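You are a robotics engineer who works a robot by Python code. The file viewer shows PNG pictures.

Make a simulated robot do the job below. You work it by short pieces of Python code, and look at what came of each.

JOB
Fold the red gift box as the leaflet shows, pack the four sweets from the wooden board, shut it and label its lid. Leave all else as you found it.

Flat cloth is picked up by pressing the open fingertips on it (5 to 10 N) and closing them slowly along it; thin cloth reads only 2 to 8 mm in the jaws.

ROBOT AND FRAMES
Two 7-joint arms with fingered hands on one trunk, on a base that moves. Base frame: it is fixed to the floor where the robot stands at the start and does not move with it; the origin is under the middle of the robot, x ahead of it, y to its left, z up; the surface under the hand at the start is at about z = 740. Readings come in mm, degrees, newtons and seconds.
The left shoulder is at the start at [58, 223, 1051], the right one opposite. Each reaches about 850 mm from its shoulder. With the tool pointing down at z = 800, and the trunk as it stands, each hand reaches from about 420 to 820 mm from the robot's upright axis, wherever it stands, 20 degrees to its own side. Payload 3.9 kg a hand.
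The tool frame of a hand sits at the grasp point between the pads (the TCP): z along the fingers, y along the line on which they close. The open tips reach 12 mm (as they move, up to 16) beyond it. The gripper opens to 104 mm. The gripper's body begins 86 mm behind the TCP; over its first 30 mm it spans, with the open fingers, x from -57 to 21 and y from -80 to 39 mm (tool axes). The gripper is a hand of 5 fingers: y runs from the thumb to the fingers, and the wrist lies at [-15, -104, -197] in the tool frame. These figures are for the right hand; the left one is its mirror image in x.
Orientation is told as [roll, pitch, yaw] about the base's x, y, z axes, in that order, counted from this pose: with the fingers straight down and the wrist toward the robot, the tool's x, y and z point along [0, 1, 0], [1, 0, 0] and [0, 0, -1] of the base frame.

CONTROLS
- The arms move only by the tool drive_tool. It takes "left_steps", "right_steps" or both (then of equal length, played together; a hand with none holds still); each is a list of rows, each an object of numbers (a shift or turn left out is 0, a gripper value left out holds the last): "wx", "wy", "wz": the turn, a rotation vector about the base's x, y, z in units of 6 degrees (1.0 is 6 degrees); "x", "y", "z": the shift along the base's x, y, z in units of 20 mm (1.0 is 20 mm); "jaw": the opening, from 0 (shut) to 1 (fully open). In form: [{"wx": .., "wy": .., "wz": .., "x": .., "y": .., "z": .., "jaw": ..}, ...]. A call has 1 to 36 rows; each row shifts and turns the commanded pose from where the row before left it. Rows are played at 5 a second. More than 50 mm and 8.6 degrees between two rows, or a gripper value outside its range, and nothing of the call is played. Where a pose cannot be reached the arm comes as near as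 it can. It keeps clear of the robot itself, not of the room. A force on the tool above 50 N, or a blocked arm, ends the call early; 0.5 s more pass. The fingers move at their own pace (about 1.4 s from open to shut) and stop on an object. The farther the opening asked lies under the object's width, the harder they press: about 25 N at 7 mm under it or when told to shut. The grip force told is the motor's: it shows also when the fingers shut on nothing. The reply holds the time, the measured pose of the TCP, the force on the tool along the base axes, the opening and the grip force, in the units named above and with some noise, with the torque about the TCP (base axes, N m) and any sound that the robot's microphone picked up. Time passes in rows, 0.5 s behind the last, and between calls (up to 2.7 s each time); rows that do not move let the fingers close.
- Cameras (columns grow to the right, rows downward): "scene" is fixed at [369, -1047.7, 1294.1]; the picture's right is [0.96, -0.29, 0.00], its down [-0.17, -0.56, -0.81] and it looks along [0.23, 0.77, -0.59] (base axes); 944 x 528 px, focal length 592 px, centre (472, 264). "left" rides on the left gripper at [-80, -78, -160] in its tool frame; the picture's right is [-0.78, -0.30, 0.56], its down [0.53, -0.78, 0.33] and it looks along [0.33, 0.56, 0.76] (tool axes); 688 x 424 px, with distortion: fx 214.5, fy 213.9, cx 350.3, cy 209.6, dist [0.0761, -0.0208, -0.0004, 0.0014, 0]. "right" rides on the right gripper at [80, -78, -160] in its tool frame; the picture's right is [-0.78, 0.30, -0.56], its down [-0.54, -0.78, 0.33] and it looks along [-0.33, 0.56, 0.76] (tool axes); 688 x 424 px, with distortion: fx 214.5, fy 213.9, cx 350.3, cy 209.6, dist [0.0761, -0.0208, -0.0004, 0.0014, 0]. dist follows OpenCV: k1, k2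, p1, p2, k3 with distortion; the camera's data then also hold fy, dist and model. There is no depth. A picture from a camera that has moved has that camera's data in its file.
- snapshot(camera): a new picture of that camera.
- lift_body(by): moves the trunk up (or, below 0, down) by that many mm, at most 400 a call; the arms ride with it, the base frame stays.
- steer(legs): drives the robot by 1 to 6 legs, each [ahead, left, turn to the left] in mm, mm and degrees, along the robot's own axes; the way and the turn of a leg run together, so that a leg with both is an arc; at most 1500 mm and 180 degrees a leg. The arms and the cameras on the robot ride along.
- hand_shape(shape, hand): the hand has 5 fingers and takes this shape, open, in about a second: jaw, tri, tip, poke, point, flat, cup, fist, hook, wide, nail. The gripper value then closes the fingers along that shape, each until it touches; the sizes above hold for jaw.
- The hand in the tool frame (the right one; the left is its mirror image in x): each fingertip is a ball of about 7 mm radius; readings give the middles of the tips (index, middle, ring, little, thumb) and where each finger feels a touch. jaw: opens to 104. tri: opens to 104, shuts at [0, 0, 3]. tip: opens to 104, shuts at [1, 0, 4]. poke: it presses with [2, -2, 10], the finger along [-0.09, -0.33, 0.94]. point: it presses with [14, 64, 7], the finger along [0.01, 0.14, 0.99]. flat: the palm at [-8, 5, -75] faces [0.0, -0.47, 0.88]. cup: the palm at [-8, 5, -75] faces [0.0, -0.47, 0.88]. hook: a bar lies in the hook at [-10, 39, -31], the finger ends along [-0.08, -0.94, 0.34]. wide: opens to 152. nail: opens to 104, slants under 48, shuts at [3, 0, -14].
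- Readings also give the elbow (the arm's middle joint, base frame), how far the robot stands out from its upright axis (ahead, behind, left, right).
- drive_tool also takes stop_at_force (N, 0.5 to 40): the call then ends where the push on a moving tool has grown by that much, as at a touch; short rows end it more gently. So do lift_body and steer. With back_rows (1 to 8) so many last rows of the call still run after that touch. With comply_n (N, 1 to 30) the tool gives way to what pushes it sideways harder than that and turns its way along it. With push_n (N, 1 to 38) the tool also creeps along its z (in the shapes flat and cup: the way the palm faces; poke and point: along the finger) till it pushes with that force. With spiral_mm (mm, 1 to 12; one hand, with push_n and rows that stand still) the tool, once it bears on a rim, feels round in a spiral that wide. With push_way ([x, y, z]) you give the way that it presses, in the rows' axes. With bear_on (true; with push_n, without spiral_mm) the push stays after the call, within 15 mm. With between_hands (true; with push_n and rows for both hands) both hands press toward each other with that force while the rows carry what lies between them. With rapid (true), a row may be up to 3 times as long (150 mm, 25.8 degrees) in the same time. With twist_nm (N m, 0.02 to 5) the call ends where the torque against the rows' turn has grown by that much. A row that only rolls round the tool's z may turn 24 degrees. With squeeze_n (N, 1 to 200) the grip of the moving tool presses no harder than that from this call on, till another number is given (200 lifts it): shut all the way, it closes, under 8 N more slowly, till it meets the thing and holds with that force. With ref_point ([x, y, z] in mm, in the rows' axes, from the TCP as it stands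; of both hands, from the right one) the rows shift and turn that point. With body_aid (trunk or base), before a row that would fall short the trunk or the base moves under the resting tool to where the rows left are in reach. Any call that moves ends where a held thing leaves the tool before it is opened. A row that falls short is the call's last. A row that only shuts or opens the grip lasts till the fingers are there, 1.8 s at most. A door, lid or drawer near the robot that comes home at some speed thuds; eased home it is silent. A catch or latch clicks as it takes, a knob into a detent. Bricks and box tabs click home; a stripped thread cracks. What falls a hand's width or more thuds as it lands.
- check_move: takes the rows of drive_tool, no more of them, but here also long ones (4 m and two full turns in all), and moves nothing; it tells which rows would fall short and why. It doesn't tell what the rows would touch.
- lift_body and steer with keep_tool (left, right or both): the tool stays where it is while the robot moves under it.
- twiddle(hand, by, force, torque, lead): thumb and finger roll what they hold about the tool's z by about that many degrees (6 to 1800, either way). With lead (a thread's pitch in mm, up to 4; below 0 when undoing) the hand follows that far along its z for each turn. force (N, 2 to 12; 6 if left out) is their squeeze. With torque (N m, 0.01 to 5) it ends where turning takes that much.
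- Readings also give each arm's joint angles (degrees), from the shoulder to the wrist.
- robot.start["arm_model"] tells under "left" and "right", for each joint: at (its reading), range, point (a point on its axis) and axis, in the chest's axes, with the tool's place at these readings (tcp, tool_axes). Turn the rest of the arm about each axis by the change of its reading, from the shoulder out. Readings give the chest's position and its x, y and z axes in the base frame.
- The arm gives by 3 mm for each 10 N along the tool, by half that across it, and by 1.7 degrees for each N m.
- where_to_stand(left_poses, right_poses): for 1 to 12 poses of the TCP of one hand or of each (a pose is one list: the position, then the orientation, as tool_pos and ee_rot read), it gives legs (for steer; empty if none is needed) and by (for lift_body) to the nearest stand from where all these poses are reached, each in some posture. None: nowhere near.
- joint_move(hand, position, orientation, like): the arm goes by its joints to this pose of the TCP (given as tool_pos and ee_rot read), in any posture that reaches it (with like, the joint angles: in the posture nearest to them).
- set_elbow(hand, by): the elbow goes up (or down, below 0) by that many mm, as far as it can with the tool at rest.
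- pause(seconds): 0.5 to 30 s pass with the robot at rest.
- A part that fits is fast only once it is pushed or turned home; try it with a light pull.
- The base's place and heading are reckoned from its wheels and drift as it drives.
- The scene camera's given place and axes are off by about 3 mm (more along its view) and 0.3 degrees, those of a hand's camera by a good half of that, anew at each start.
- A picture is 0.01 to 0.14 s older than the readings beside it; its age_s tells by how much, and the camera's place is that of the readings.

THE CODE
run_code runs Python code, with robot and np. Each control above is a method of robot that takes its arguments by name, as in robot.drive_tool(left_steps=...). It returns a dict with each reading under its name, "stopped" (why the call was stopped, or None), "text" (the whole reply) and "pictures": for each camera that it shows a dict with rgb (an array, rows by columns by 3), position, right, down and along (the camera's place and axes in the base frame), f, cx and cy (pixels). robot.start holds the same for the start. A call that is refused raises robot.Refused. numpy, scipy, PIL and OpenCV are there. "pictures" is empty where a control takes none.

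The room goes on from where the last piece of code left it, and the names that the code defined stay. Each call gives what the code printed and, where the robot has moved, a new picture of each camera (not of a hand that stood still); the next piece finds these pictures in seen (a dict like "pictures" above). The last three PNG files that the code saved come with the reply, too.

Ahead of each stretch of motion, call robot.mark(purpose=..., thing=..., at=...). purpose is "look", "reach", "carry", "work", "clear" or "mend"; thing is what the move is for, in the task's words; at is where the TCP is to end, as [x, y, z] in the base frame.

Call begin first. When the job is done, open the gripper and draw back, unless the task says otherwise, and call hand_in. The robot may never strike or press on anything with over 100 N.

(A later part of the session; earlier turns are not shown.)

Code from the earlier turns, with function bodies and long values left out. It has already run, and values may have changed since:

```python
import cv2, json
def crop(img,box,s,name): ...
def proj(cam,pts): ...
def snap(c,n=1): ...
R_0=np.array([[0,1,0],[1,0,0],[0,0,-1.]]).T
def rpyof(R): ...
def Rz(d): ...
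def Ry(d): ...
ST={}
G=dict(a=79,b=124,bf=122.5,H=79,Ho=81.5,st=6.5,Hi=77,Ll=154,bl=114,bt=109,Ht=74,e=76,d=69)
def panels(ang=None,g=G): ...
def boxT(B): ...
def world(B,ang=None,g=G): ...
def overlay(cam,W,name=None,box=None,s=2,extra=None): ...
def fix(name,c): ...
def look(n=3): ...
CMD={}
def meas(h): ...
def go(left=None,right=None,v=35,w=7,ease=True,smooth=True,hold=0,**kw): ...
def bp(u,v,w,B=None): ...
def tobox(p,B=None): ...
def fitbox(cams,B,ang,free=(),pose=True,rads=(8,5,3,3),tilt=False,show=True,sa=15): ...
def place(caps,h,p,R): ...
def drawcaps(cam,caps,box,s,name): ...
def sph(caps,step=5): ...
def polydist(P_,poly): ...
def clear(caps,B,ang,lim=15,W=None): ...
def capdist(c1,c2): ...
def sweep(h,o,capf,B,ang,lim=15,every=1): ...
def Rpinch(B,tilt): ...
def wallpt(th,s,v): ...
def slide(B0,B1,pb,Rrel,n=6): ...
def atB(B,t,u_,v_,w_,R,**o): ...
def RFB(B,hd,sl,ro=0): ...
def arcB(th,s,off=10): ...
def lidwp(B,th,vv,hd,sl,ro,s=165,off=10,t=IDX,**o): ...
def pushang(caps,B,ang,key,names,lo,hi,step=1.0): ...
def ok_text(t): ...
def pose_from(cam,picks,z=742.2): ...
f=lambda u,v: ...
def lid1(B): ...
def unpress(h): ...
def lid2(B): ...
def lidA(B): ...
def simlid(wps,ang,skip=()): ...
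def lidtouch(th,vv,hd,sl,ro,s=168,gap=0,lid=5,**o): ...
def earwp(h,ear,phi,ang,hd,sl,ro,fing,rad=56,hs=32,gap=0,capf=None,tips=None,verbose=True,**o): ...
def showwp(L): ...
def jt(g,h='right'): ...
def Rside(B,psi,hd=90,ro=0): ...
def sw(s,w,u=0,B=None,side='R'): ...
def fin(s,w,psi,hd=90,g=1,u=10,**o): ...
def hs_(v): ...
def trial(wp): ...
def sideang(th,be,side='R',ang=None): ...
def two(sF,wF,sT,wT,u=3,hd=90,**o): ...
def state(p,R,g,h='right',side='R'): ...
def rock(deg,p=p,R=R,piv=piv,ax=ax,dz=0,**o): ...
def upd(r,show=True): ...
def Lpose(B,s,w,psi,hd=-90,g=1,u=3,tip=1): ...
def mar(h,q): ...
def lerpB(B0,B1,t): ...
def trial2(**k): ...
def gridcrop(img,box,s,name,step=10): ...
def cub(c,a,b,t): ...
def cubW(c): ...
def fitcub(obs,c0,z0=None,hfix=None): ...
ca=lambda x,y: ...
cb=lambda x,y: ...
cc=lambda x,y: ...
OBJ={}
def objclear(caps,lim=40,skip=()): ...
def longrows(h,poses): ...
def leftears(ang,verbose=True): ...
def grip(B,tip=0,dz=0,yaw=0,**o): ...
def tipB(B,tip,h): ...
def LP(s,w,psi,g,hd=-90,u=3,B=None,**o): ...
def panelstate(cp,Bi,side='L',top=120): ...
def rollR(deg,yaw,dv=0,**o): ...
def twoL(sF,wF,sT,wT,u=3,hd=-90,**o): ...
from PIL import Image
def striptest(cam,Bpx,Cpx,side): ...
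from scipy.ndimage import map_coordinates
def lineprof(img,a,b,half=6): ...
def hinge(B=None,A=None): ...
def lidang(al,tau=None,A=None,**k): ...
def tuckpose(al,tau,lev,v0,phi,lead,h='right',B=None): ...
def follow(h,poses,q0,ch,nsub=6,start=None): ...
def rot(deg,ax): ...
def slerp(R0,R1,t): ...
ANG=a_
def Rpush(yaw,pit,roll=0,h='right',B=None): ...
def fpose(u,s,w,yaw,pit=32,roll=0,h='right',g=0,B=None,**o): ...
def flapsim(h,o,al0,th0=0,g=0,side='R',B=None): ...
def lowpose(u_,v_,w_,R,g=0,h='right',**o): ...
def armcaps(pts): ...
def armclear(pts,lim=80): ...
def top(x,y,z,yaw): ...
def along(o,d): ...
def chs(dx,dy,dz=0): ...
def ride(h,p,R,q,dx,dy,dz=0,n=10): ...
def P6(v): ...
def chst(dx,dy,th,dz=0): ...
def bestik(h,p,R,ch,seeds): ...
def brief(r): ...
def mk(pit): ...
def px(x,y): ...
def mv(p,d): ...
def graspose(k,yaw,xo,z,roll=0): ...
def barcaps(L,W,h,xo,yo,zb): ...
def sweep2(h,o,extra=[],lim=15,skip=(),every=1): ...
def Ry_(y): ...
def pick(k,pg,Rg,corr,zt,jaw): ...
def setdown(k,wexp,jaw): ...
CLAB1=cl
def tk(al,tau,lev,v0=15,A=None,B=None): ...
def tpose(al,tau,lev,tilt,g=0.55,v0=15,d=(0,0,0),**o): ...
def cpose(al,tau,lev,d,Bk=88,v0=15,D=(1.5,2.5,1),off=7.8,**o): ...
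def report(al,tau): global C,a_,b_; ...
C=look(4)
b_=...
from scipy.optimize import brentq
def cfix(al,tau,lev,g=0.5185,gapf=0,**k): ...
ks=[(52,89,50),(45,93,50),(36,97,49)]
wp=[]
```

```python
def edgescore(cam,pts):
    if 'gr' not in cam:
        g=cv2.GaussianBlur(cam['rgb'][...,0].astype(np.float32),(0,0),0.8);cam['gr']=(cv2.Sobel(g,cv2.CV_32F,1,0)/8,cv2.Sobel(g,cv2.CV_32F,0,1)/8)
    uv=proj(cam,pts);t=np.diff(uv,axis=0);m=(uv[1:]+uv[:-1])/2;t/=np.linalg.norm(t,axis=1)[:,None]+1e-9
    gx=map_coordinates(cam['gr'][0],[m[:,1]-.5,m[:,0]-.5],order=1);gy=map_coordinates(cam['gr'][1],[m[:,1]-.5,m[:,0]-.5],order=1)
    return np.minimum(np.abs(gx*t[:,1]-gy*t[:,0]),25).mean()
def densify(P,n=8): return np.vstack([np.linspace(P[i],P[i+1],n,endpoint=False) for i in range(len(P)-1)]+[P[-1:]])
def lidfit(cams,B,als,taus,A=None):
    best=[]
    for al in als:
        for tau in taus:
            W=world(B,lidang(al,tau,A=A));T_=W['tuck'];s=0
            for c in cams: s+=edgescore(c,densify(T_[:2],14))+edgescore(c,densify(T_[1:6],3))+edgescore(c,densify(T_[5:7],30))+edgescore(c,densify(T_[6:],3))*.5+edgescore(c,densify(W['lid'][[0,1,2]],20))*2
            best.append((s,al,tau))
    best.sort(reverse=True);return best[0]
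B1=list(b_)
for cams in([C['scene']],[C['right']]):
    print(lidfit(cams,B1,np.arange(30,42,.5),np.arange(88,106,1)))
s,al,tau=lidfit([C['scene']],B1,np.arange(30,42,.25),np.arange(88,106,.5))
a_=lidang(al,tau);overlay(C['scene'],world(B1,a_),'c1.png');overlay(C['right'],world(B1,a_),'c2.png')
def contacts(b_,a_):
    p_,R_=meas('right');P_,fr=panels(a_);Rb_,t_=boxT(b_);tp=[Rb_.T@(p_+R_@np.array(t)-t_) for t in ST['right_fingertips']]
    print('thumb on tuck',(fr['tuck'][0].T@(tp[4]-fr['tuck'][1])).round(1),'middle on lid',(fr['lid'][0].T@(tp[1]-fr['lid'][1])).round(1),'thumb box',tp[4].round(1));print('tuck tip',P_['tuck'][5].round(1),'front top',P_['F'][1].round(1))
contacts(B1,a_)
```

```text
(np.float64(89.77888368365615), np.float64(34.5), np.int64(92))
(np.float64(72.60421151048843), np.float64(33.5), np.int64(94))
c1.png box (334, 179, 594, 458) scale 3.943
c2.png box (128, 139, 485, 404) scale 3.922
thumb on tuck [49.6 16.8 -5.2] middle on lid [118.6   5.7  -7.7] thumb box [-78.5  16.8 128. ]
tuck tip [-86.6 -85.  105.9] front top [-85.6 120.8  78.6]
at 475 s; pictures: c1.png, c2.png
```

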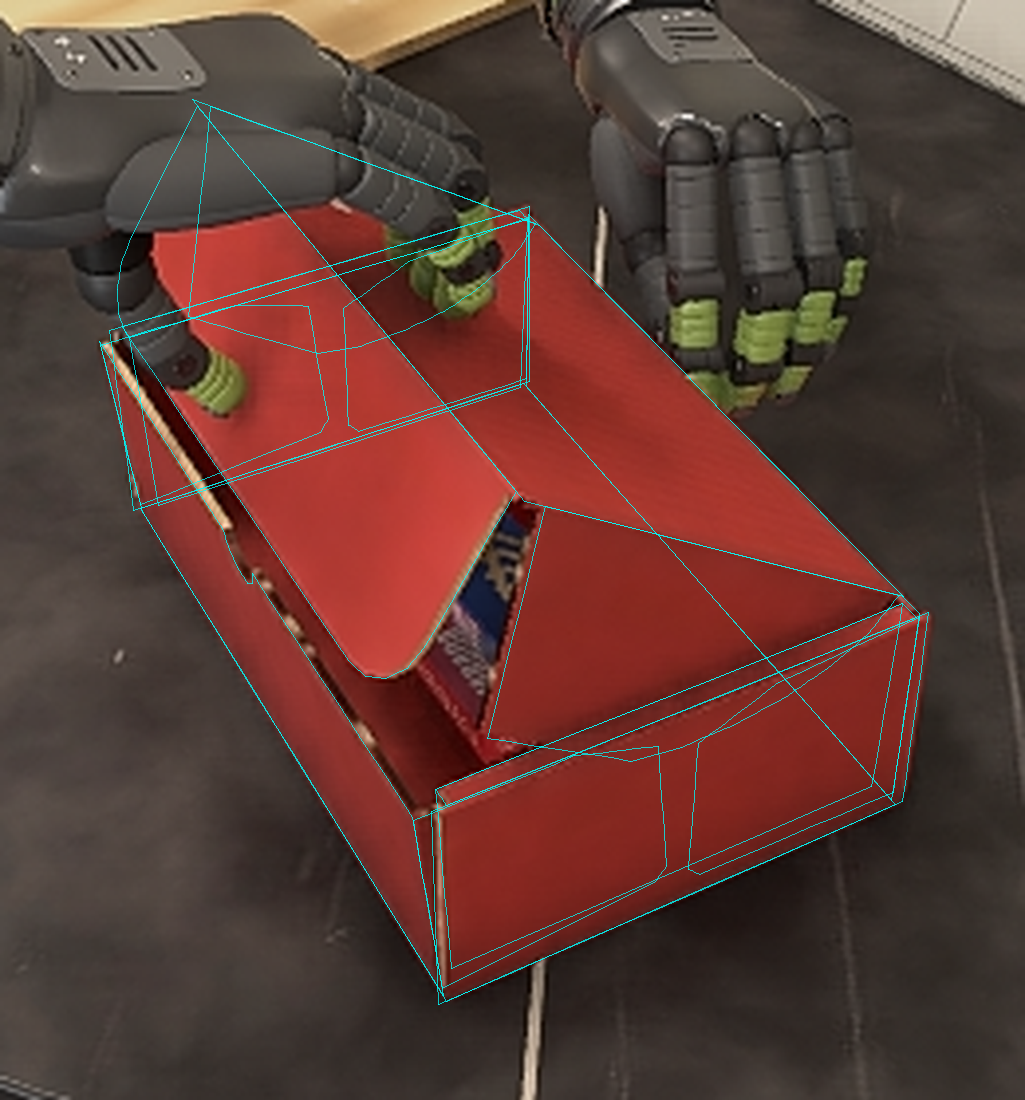

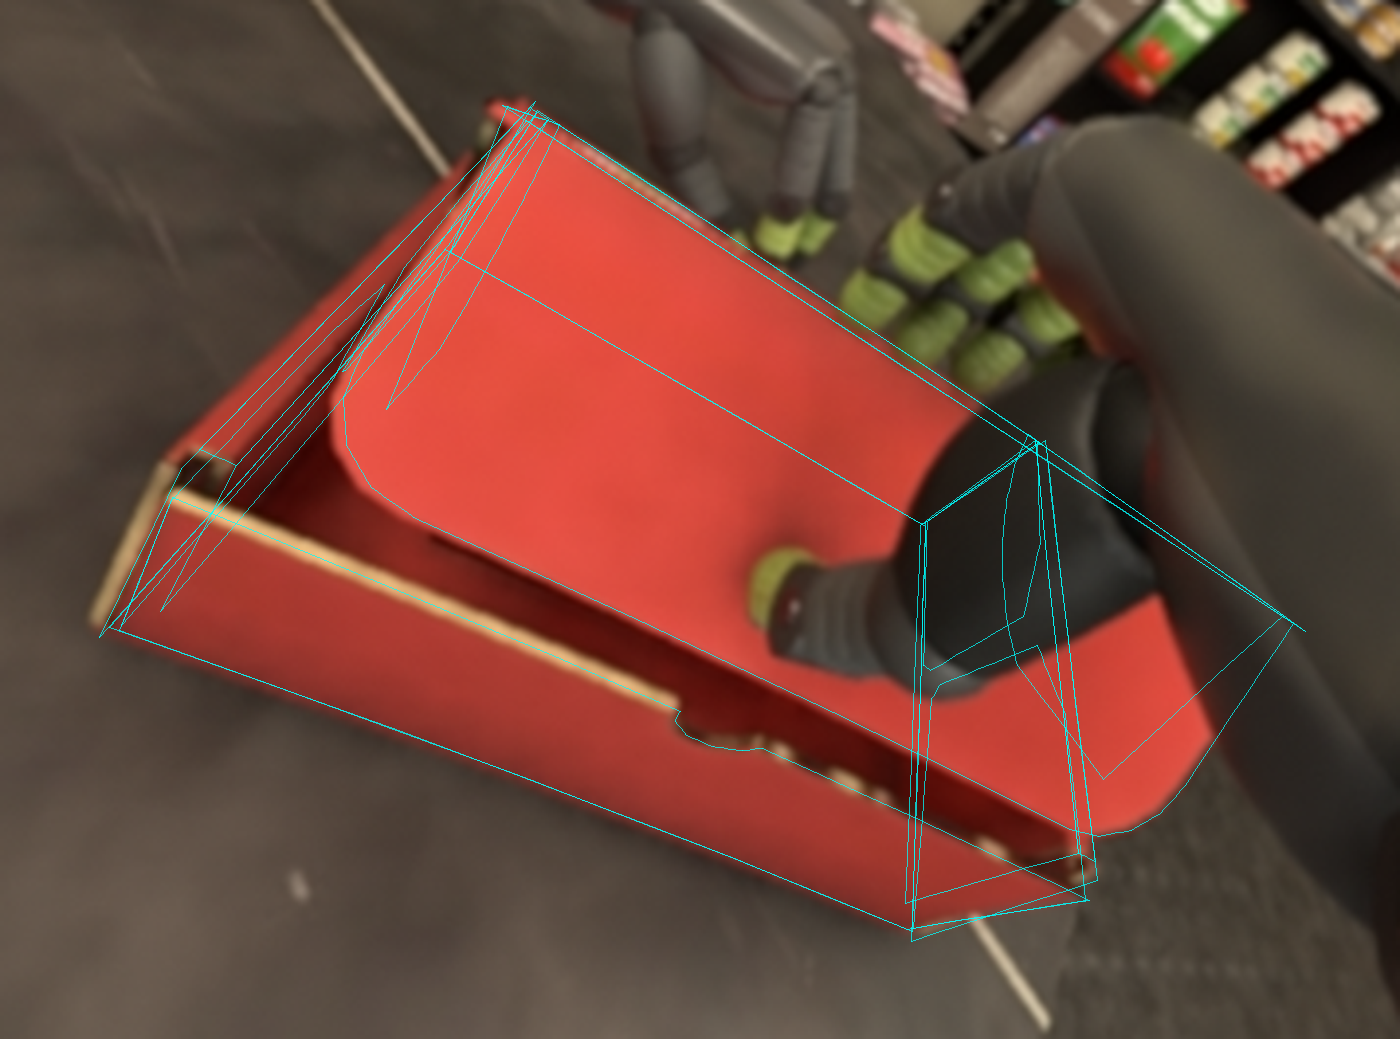

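```python
BOX=[520.9,-486.9,12.0,742.2]
print(ST['right_fingertips'],jt(.5185).round(1))
def cfix2(al,tau,lev,v0=16.5,D=(1.5,1.3,2.6),ot=5.4,of=7.7,**o):
    t=np.array(ST['right_fingertips']);ee=(t[1]-t[4])[1:];L=np.linalg.norm(ee)
    Rl=Ry(al-90);Rt=Ry(al-90-tau);cr=hinge(A=ANG)+Rl@np.array([0,0,G['Ll']])
    Tp=cr+Rt@np.array([ot,0,lev]);Fp=lambda d:cr+Rl@np.array([of,0,-d])
    d=brentq(lambda d:np.linalg.norm(Fp(d)-Tp)-L,0,80);e=(Fp(d)-Tp)[[0,2]]
    tilt=np.degrees(np.arctan2(e[1],e[0])+np.arctan2(ee[1],ee[0]));R=Rz(BOX[2])@Ry(-tilt)@R_0
    return (bp(*(Tp+np.array([0,v0,0])+D))-R@t[4],R,o),d,Tp
print('now',CMD['right'][0].round(1),np.round(rpyof(CMD['right'][1]),1))
for k in[(34.5,92.5,49.6),(32,98,48),(28.5,102,46),(24,102,45),(20,100,44)]:
    w_,d,Tp=cfix2(*k);print(k,round(d,1),w_[0].round(1),np.round(rpyof(w_[1]),1),Tp.round(1))
wp=[cfix2(*k,v=5,w=3)[0] for k in[(32,98,48),(28.5,102,46)]]
print(trial2(right=wp))
```

```text
[[5.6, 33.6, 3.4], [-10.3, 34.2, 4.1], [-28.0, 34.9, 0.2], [-42.3, 37.2, -12.5], [1.4, -35.2, 3.4]] [[  6.   34.    3.5]
 [-11.   34.    4. ]
 [-27.5  35.    0. ]
 [-42.5  34.4 -15.6]
 [  0.  -35.    2.5]]
now [ 472.8 -479.8  888.9] [  0.  -21.6  12.5]
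(34.5, 92.5, 49.6) 35.7 [ 472.8 -480.4  888.3] [  0. -22.  12.] [-78.6   0.  126.3]
(32, 98, 48) 42.4 [ 475.3 -479.8  880.4] [ -0.  -22.3  12. ] [-75.9   0.  118.2]
(28.5, 102, 46) 48.1 [ 476.6 -479.5  871.6] [  0.  -22.9  12. ] [-74.4   0.  109.2]
(24, 102, 45) 49.1 [ 473.9 -480.1  862.2] [  0.  -26.2  12. ] [-76.2   0.   98. ]
(20, 100, 44) 48.3 [ 470.6 -480.8  854.2] [  0.  -29.1  12. ] [-78.5   0.   88.5]
5 rows: every row is in reach
at 475 s; pictures: scene
```

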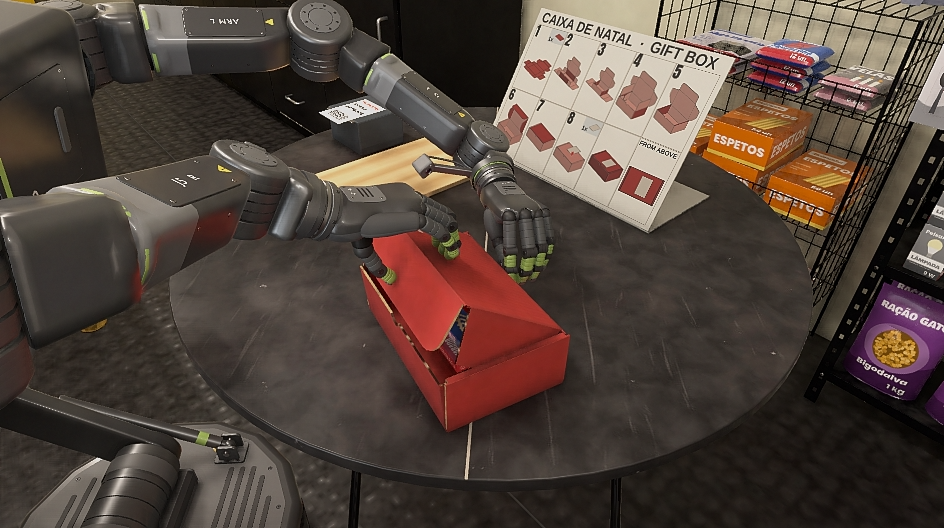

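```python
robot.mark(purpose='work',thing='lid of the gift box',at=[float(x) for x in wp[-1][0]])
r=go(right=wp,stop_at_force=10)
def rep2(als,taus):
    global C,B1,a_
    C=look(4)
    s,al,tau=lidfit([C['scene']],BOX,als[::2],taus[::2])
    B1,a1=fitbox([C['scene']],BOX,lidang(al,tau),['F'],sa=3,rads=(5,3,2))
    s,al,tau=lidfit([C['scene']],B1,als,taus);print('al,tau',al,tau,s)
    a_=dict(lidang(al,tau),F=a1['F']);overlay(C['scene'],world(B1,a_),'c1.png');overlay(C['right'],world(B1,a_),'c2.png');contacts(B1,a_)
rep2(np.arange(23,33,.25),np.arange(92,108,.5))
```

```text
t 476.8 stopped: None
  left [610.5, -443.6, 801.8] [-11.3, -36.6, -79.5] F [0.9, -0.1, -0.8] M [0.01, 0.03, -0.02] gap 0.2 12.2 q [96, 23, -121, 56, 23, 44, 75]
  right [475.8, -479.9, 868.6] [0.3, -22.9, 11.9] F [-4.0, -0.2, 3.5] M [0.01, -0.04, -0.02] gap 56.1 0.0 q [114, 40, -116, 126, 23, -54, 93]
  > right_touch: [[5.9, 29.9, 8.0], [-11.4, 31.3, 7.7], -, -, [0.2, -31.5, 7.2]]
   right rows 5 off [-0.8 -0.4 -3. ] 0.3
fit [ 523.4 -486.6   11.9  742.2    0.     0. ] {'F': 84.8} n [233] res 0.04
al,tau 29.25 99.0 87.51889851684115
c1.png box (336, 188, 596, 458) scale 4.074
c2.png box (127, 133, 491, 404) scale 3.846
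thumb on tuck [49.3 15.8 -4.9] middle on lid [106.1   5.7  -5.4] thumb box [-76.9  15.8 109.7]
tuck tip [-80.3 -85.   86.3] front top [-85.6 120.8  78.6]
at 477 s; pictures: scene, right, c1.png, c2.png
```

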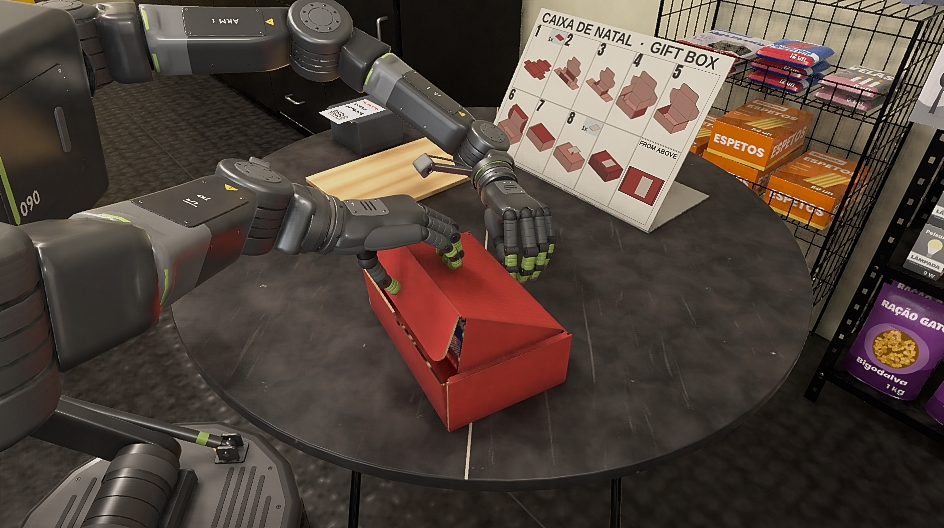

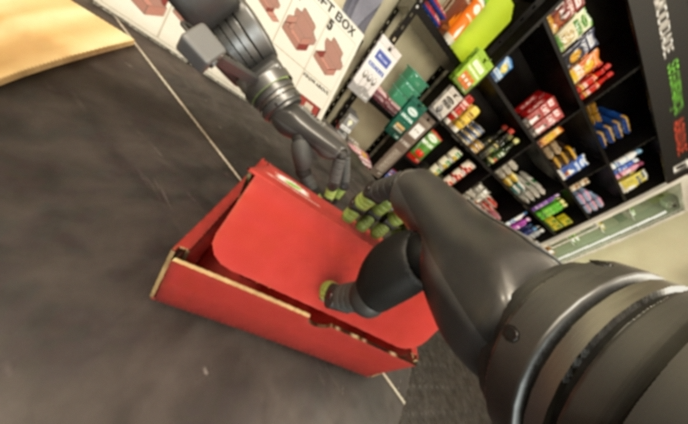

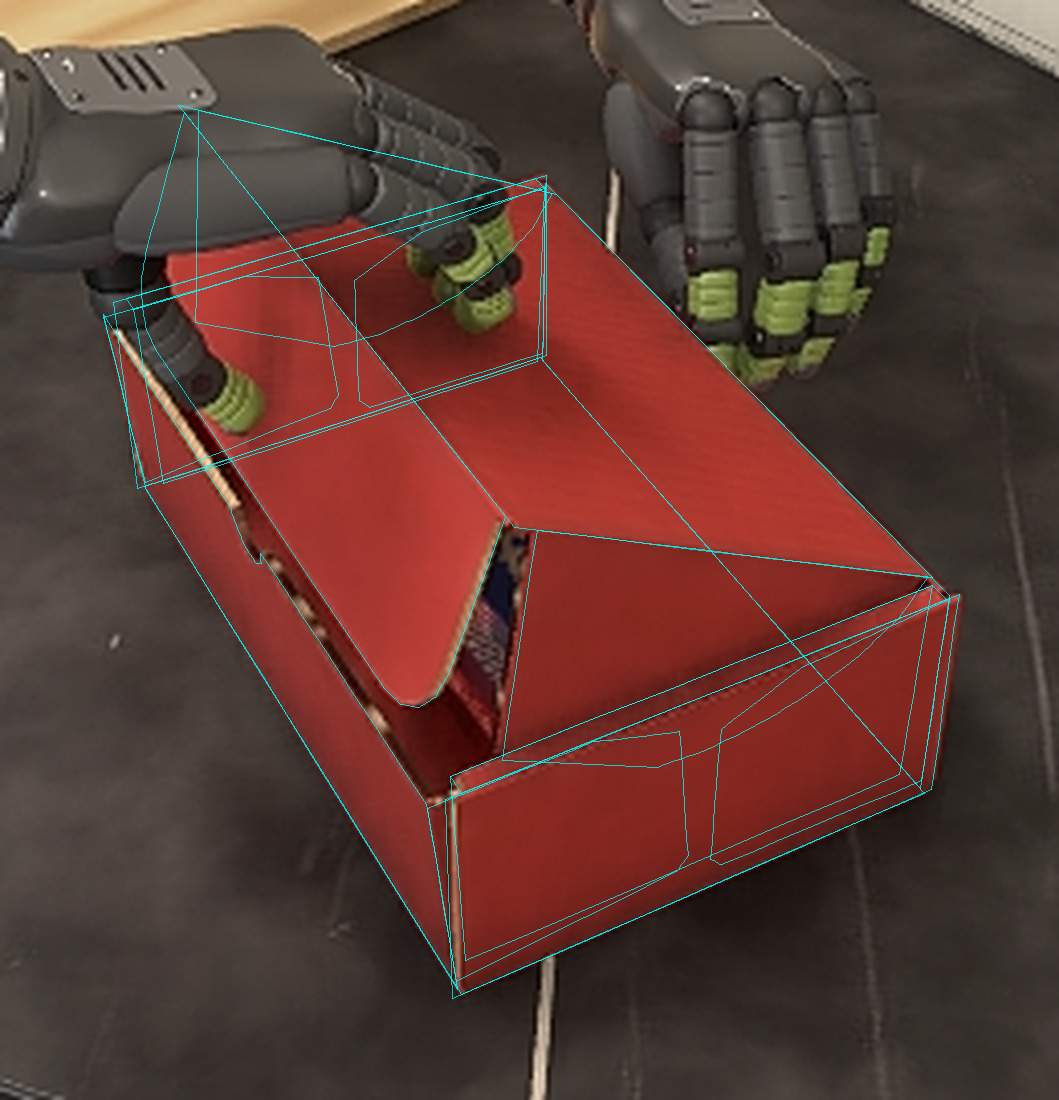

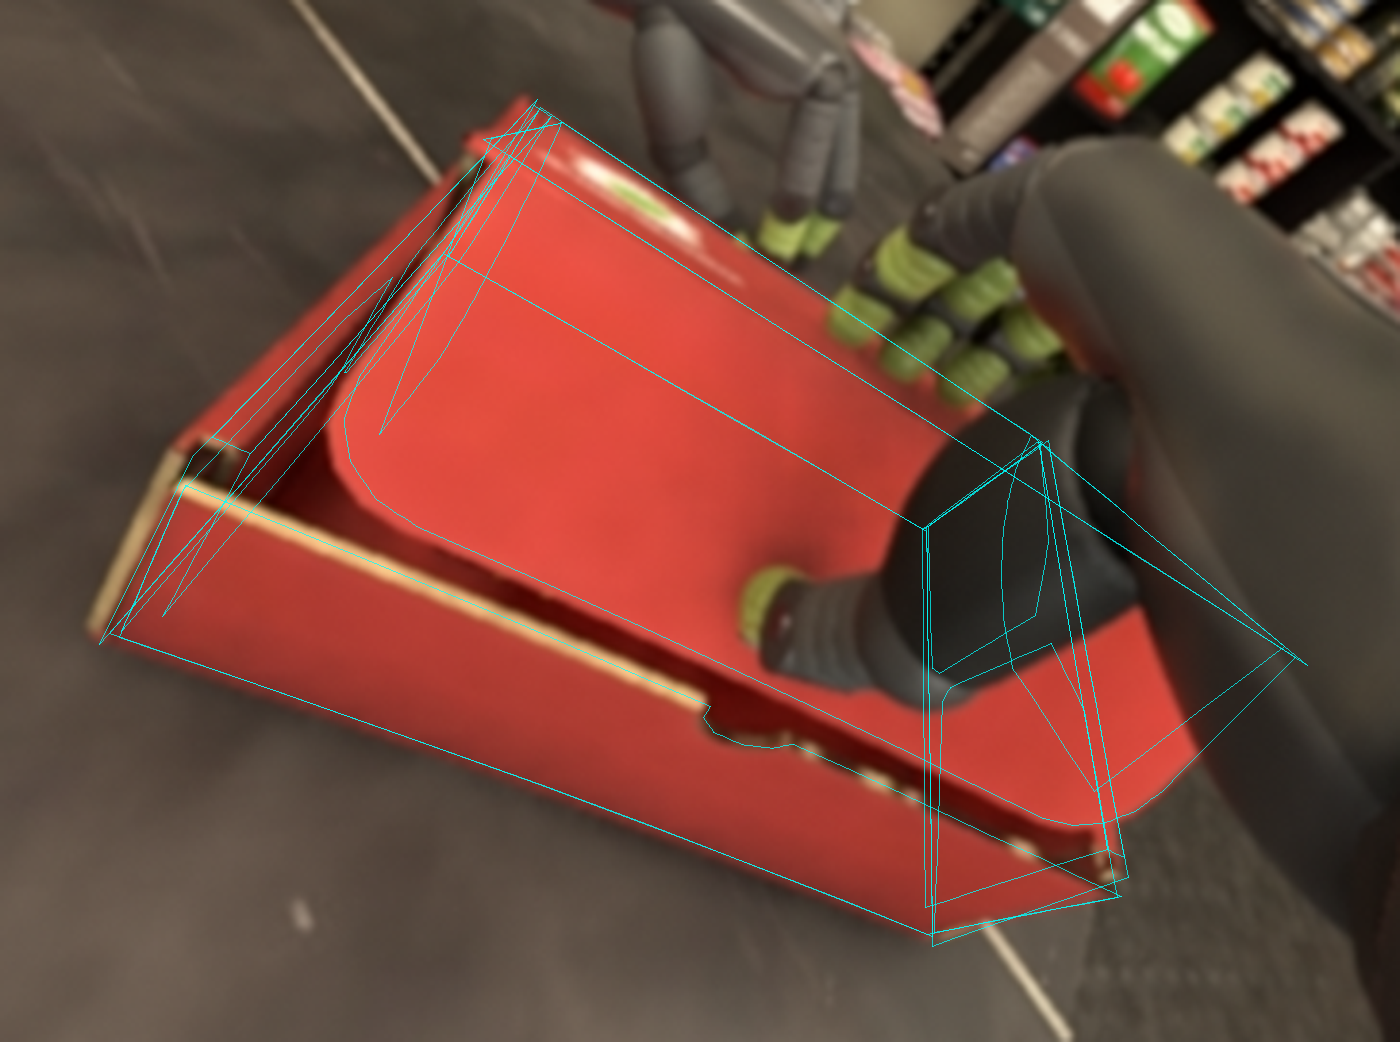

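```python
BOX=list(B1[:4])
print('now',CMD['right'][0].round(1),np.round(rpyof(CMD['right'][1]),1))
kw=dict(ot=5.0,of=6.2,v0=16,D=(1.0,.5,3.0))
for k in[(29.25,99,49.3),(25.5,101.5,47.5),(21.5,101,46)]:
    w_,d,Tp=cfix2(*k,**kw);print(k,round(d,1),w_[0].round(1),np.round(rpyof(w_[1]),1),Tp.round(1))
wp=[cfix2(*k,v=5,w=3,**kw)[0] for k in[(25.5,101.5,47.5),(21.5,101,46)]]
t_=trial2(right=wp);print(t_)
if 'every row' in t_:
    robot.mark(purpose='work',thing='lid of the gift box',at=[float(x) for x in wp[-1][0]])
    r=go(right=wp,stop_at_force=7)
    rep2(np.arange(17,29,.25),np.arange(92,108,.5))
```

```text
now [ 476.6 -479.5  871.6] [  0.  -22.9  12. ]
(29.25, 99, 49.3) 47.2 [ 476.3 -479.1  872.2] [  0.  -23.8  11.9] [-76.9   0.  109. ]
(25.5, 101.5, 47.5) 51.3 [ 476.7 -479.   863.6] [  0.  -25.2  11.9] [-76.2   0.   99.7]
(21.5, 101, 46) 52.2 [ 474.7 -479.4  855.5] [  0.  -27.4  11.9] [-77.4   0.   90.4]
5 rows: every row is in reach
t 478.4 stopped: None
  left [610.5, -443.7, 801.9] [-11.3, -36.6, -79.5] F [1.6, -0.5, -1.2] M [0.01, -0.01, 0.03] gap 0.2 12.1 q [96, 23, -121, 56, 23, 44, 75]
  right [473.3, -480.7, 854.8] [0.3, -27.8, 11.9] F [-4.4, -0.5, 4.7] M [0.03, -0.12, -0.03] gap 54.3 0.1 q [107, 41, -115, 128, 10, -56, 98]
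  > right_touch: [[6.2, 30.7, 7.9], [-12.5, 31.9, 10.6], -, -, [-0.1, -31.3, 7.4]]
   right rows 5 off [-1.4 -1.3 -0.7] 0.5
fit [ 523.5 -486.6   11.9  742.2    0.     0. ] {'F': 84.0} n [223] res 0.03
al,tau 22.0 102.0 63.21493001198458
c1.png box (335, 202, 596, 458) scale 4.297
c2.png box (126, 131, 494, 408) scale 3.804
thumb on tuck [45.3 15.5 -6.7] middle on lid [105.3   5.   -7.1] thumb box [-78.1  15.5  93.3]
tuck tip [-76.2 -85.   65.3] front top [-86.6 120.8  78.5]
at 478 s; pictures: scene, right, c1.png, c2.png
```

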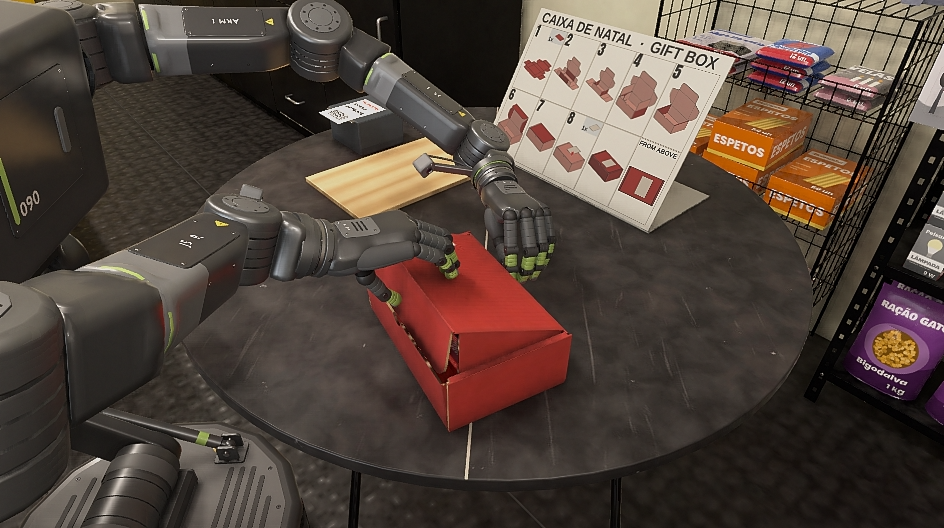

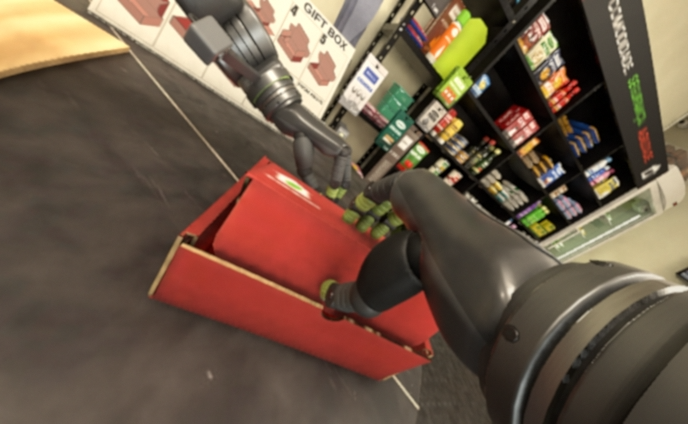

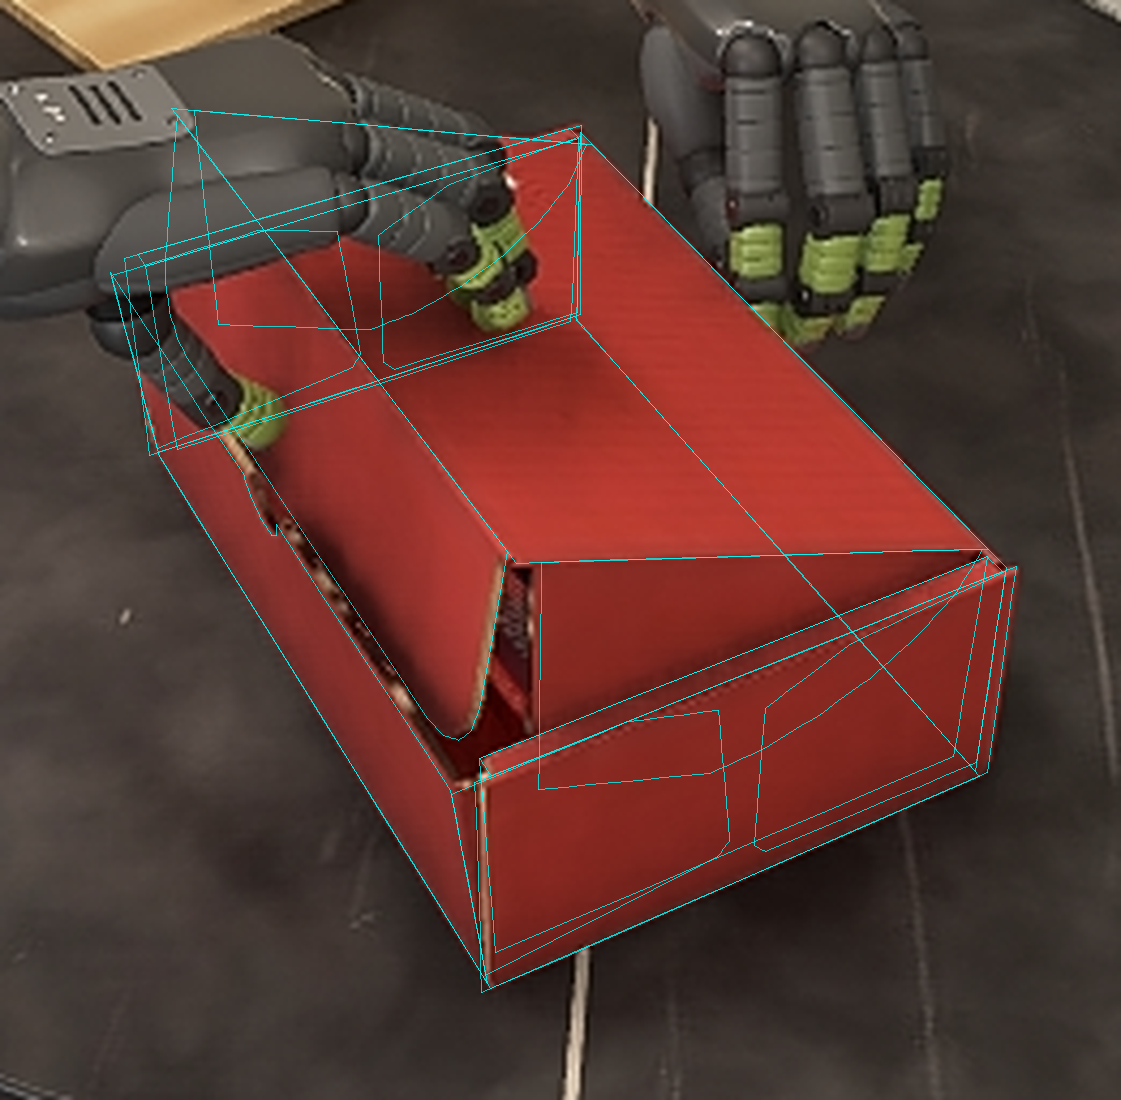

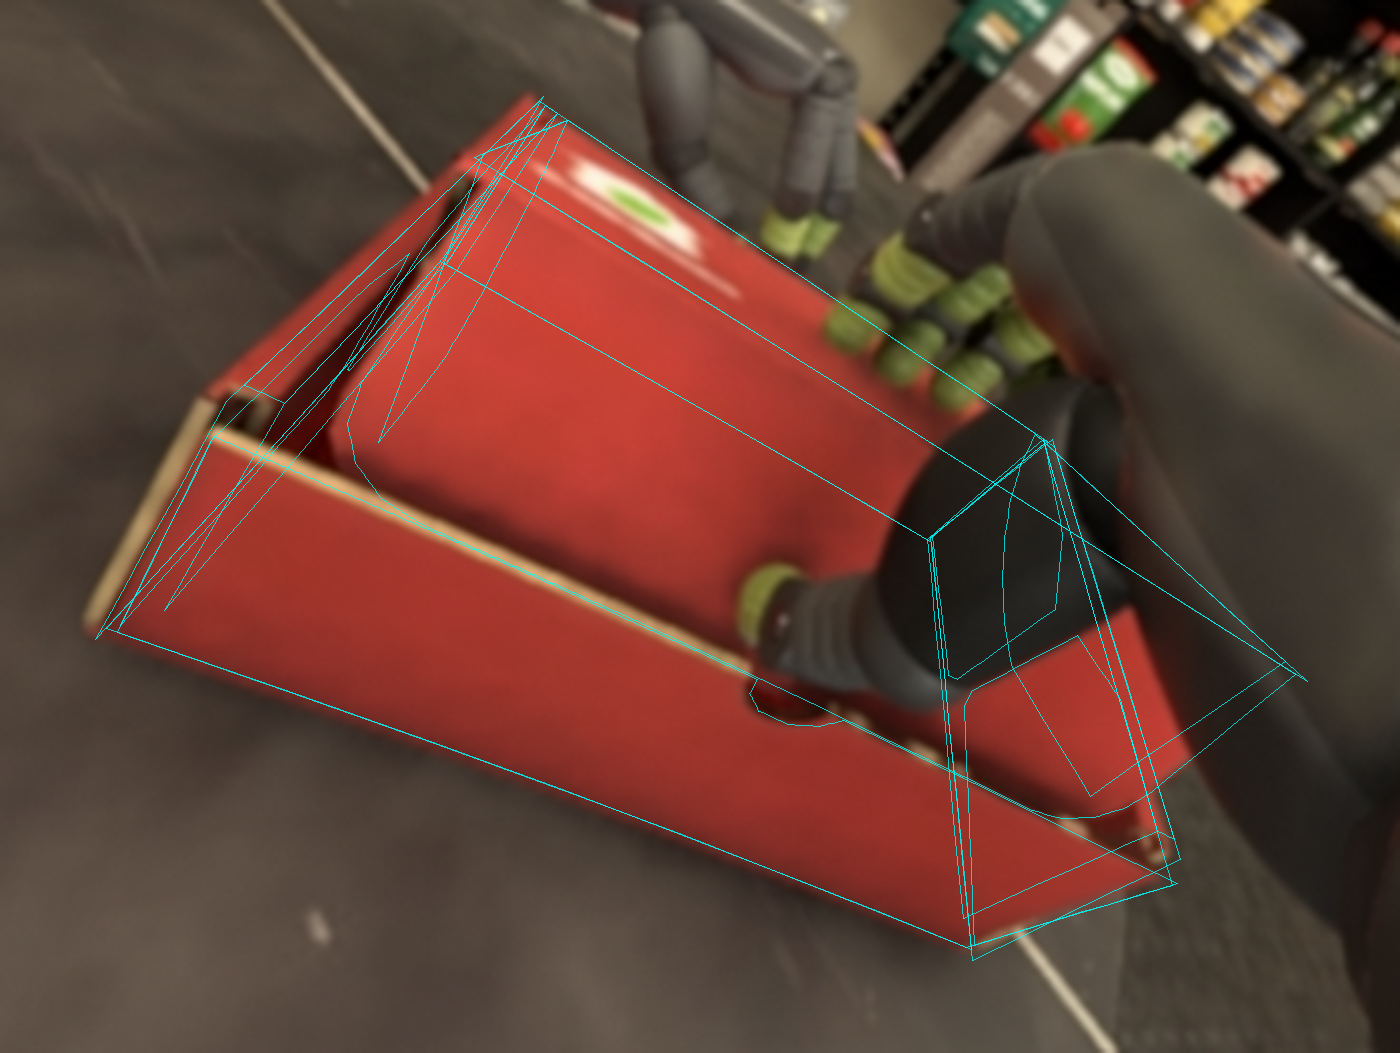

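```python
BOX=list(B1[:4]);ANG['F']=84.4
def lpose(al,d,tilt,v0=5,D=(1.2,.8,1.5),of=7.0,**o):
    t=np.array(ST['right_fingertips']);Rl=Ry(al-90);cr=hinge(A=ANG)+Rl@np.array([0,0,G['Ll']]);Fp=cr+Rl@np.array([of,0,-d])
    R=Rz(BOX[2])@Ry(-tilt)@R_0;return (bp(*(Fp+np.array([0,v0,0])+D))-R@t[1],R,o)
print('now',CMD['right'][0].round(1),np.round(rpyof(CMD['right'][1]),1))
ks=[(22,49,27.6),(21.5,49,18),(19,47,9),(12,43,4),(5,40,4),(0,38,5),(-1.8,38,5)]
for k in ks:
    p,R,o=lpose(*k);print(k,p.round(1),'thumb',tobox(p+R@np.array(ST['right_fingertips'][4])).round(1))
wp=[lpose(*k,v=7,w=4) for k in ks[1:]]
print(trial2(right=wp))
```

```text
now [ 474.7 -479.4  855.5] [  0.  -27.4  11.9]
(22, 49, 27.6) [ 474.3 -479.7  856.3] thumb [-77.   16.3  94.1]
(21.5, 49, 18) [ 472.3 -480.1  861. ] thumb [-81.8  16.3 104.1]
(19, 47, 9) [ 468.  -481.   862.9] thumb [-87.9  16.3 111.3]
(12, 43, 4) [ 460.  -482.7  854.3] thumb [-96.8  16.3 105.8]
(5, 40, 4) [ 454.2 -483.9  841.3] thumb [-102.6   16.3   92.8]
(0, 38, 5) [ 451.2 -484.5  830.7] thumb [-105.6   16.3   81.6]
(-1.8, 38, 5) [ 451.1 -484.6  827.1] thumb [-105.7   16.3   78. ]
12 rows: every row is in reach
at 478 s; pictures: scene
```

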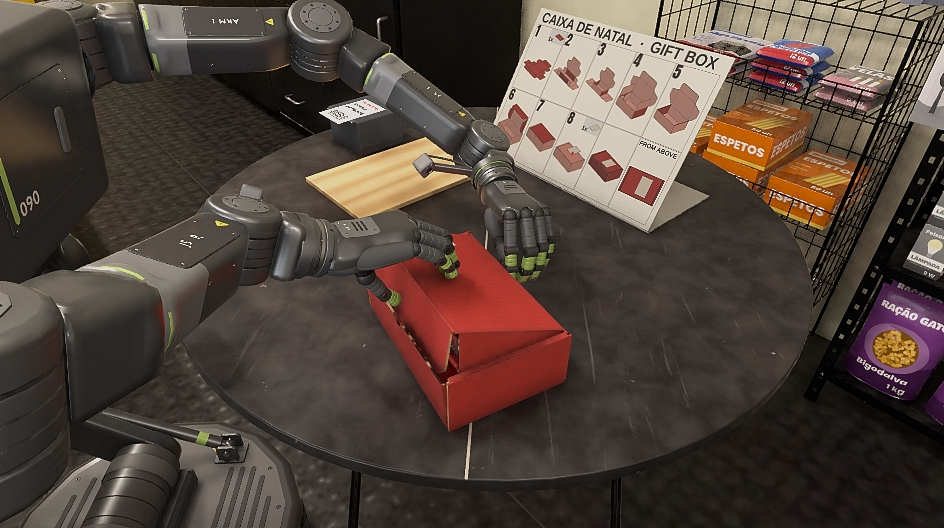

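```python
robot.mark(purpose='work',thing='lid of the gift box',at=[float(x) for x in wp[-1][0]])
r=go(right=wp,stop_at_force=12)
rep2(np.arange(-4,16,.25),np.arange(88,100,2))
```

```text
t 481.4 stopped: None
  left [610.4, -443.6, 801.9] [-11.3, -36.6, -79.5] F [1.3, 0.8, 0.1] M [-0.01, -0.03, 0.0] gap 0.2 11.8 q [98, 24, -121, 58, 23, 43, 76]
  right [450.4, -486.1, 827.8] [0.3, -5.6, 12.0] F [0.7, -0.2, 4.5] M [-0.03, -0.18, 0.0] gap 53.3 0.0 q [121, 35, -121, 122, 48, -49, 83]
  > right_touch: [-, [-10.7, 31.0, 12.0], -, -, -]
   right rows 12 off [-0.7 -1.5  0.7] 0.7
fit [ 522.8 -486.8   11.9  742.2    0.     0. ] {'F': 91.9} n [211] res 0.04
al,tau -3.75 88 69.61730017210522
c1.png box (338, 206, 595, 458) scale 4.365
c2.png box (182, 72, 471, 348) scale 3.986
thumb on tuck [-11.2  16.3 -29.3] middle on lid [116.3   4.5 -12.9] thumb box [-104.1   16.3   79.1]
tuck tip [-72.3 -85.   -3.6] front top [-75.7 120.8  78.9]
at 481 s; pictures: scene, right, c1.png, c2.png
```

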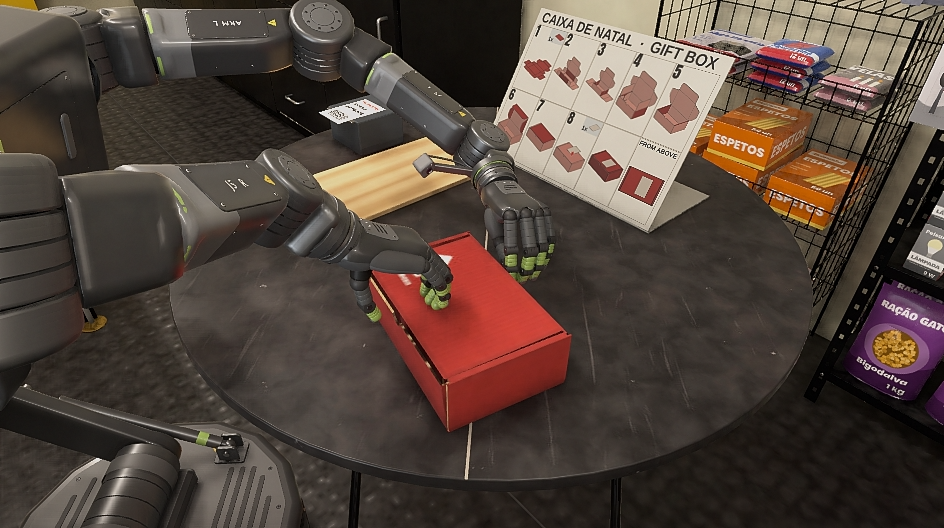

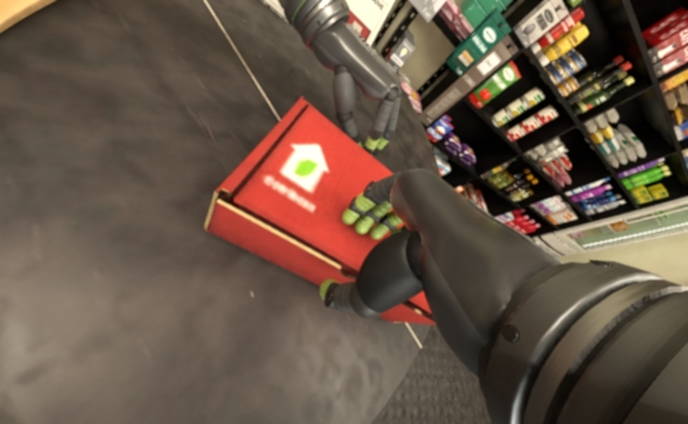

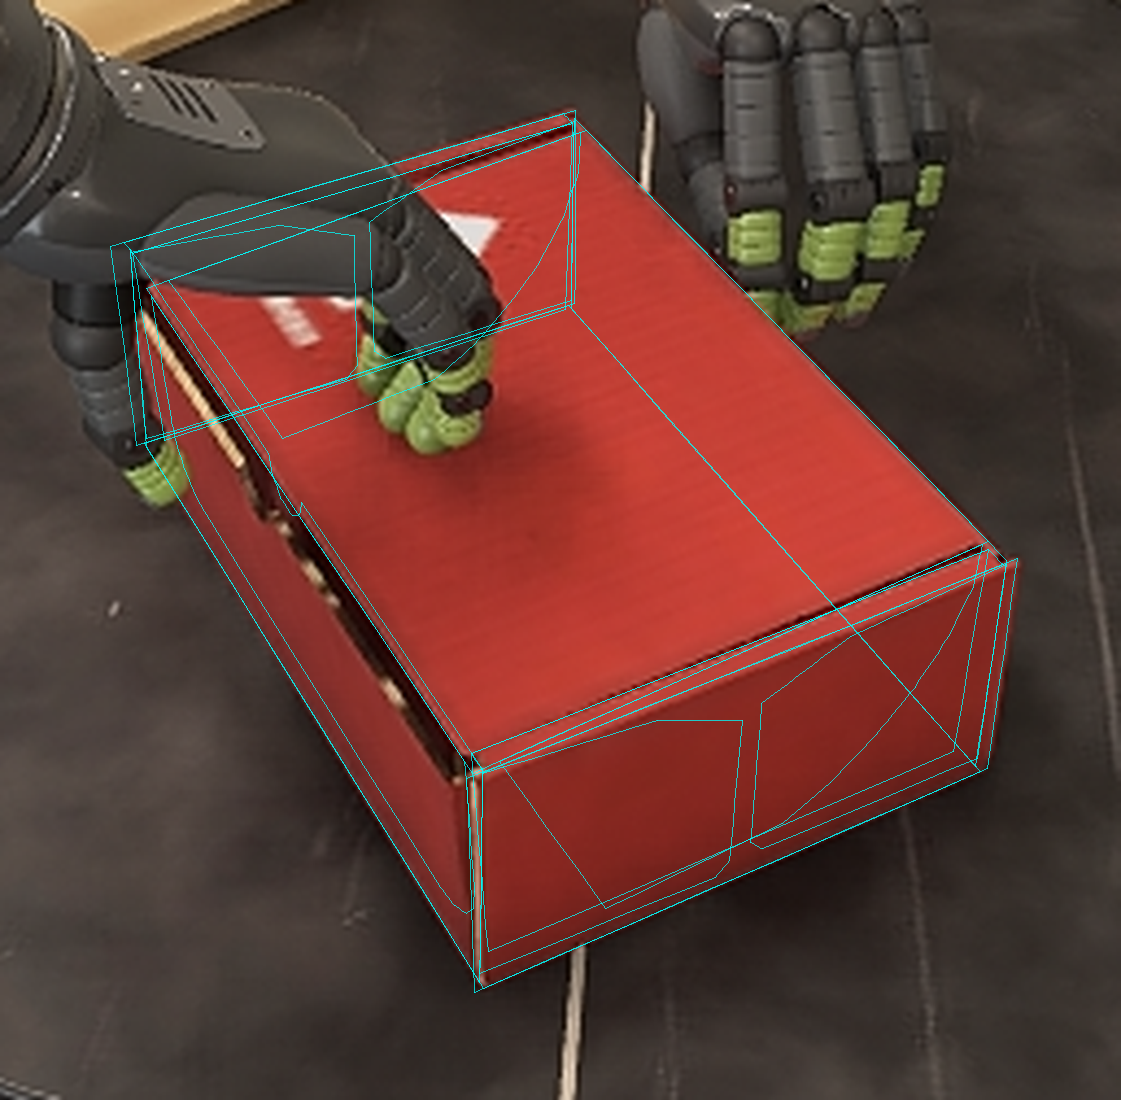

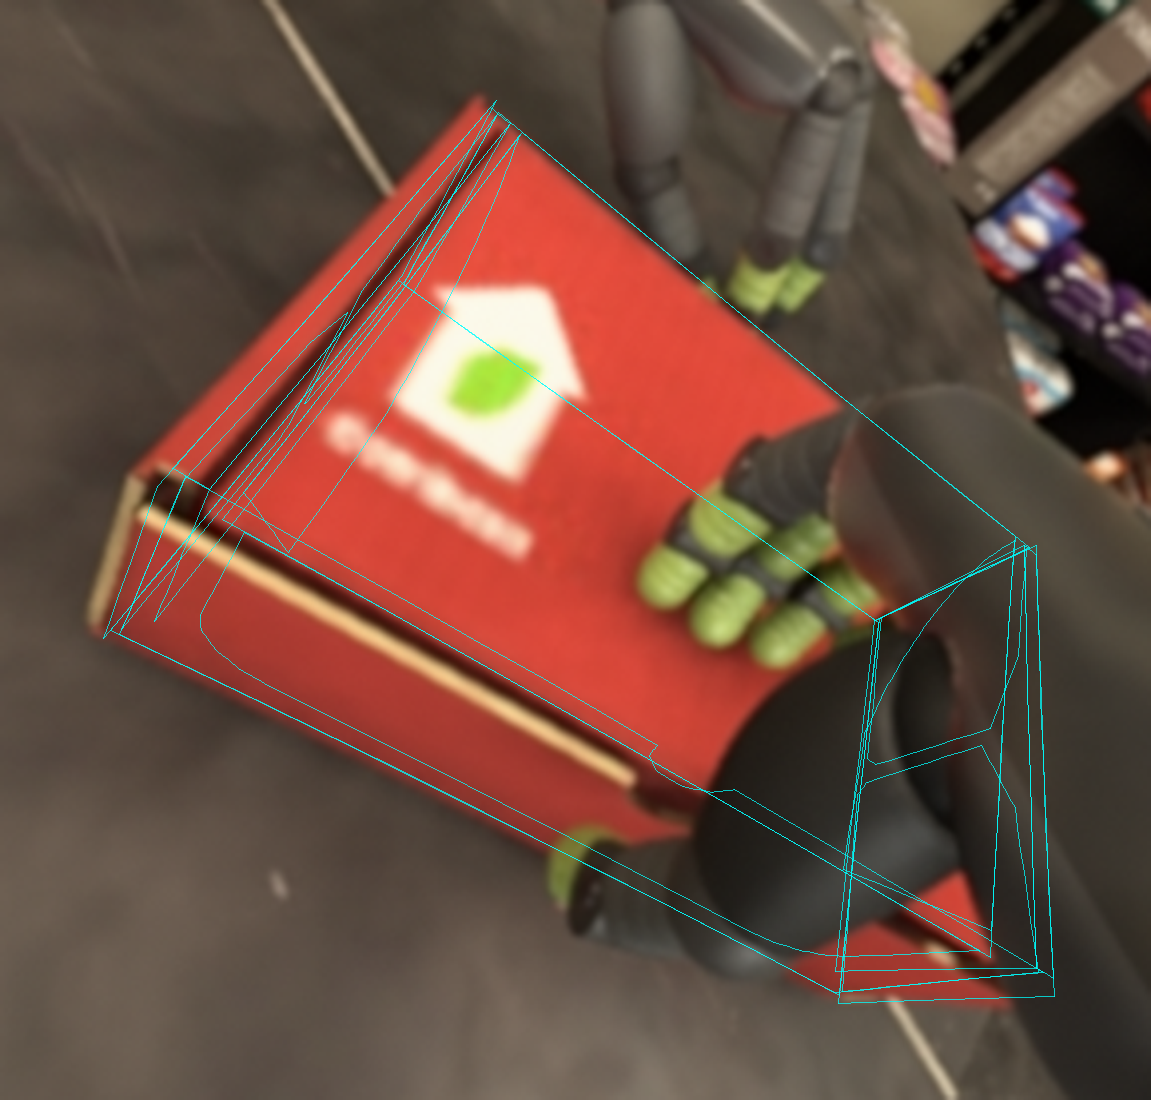

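```python
BOX=[522.8,-486.8,11.9,742.2];ANG.update(lidang(-1.2,92));ANG['F']=84.7
cs=fix('scene',snap('scene',24))
crop(cs['rgb'],(545,105,685,235),8,'c1.png')
crop(cs['rgb'],(305,85,415,165),11,'c2.png')
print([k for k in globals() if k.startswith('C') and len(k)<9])
print(OBJ['label'],OBJ['disp'])
Image.fromarray(CLAB1['rgb']).resize((1376,848),Image.LANCZOS).save('c3.png')
```

```text
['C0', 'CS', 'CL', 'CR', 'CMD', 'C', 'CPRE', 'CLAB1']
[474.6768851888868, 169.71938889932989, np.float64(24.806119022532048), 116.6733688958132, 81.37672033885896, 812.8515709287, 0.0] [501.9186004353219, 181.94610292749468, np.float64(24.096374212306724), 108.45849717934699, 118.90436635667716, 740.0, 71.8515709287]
at 481 s; pictures: c1.png, c2.png, c3.png
```

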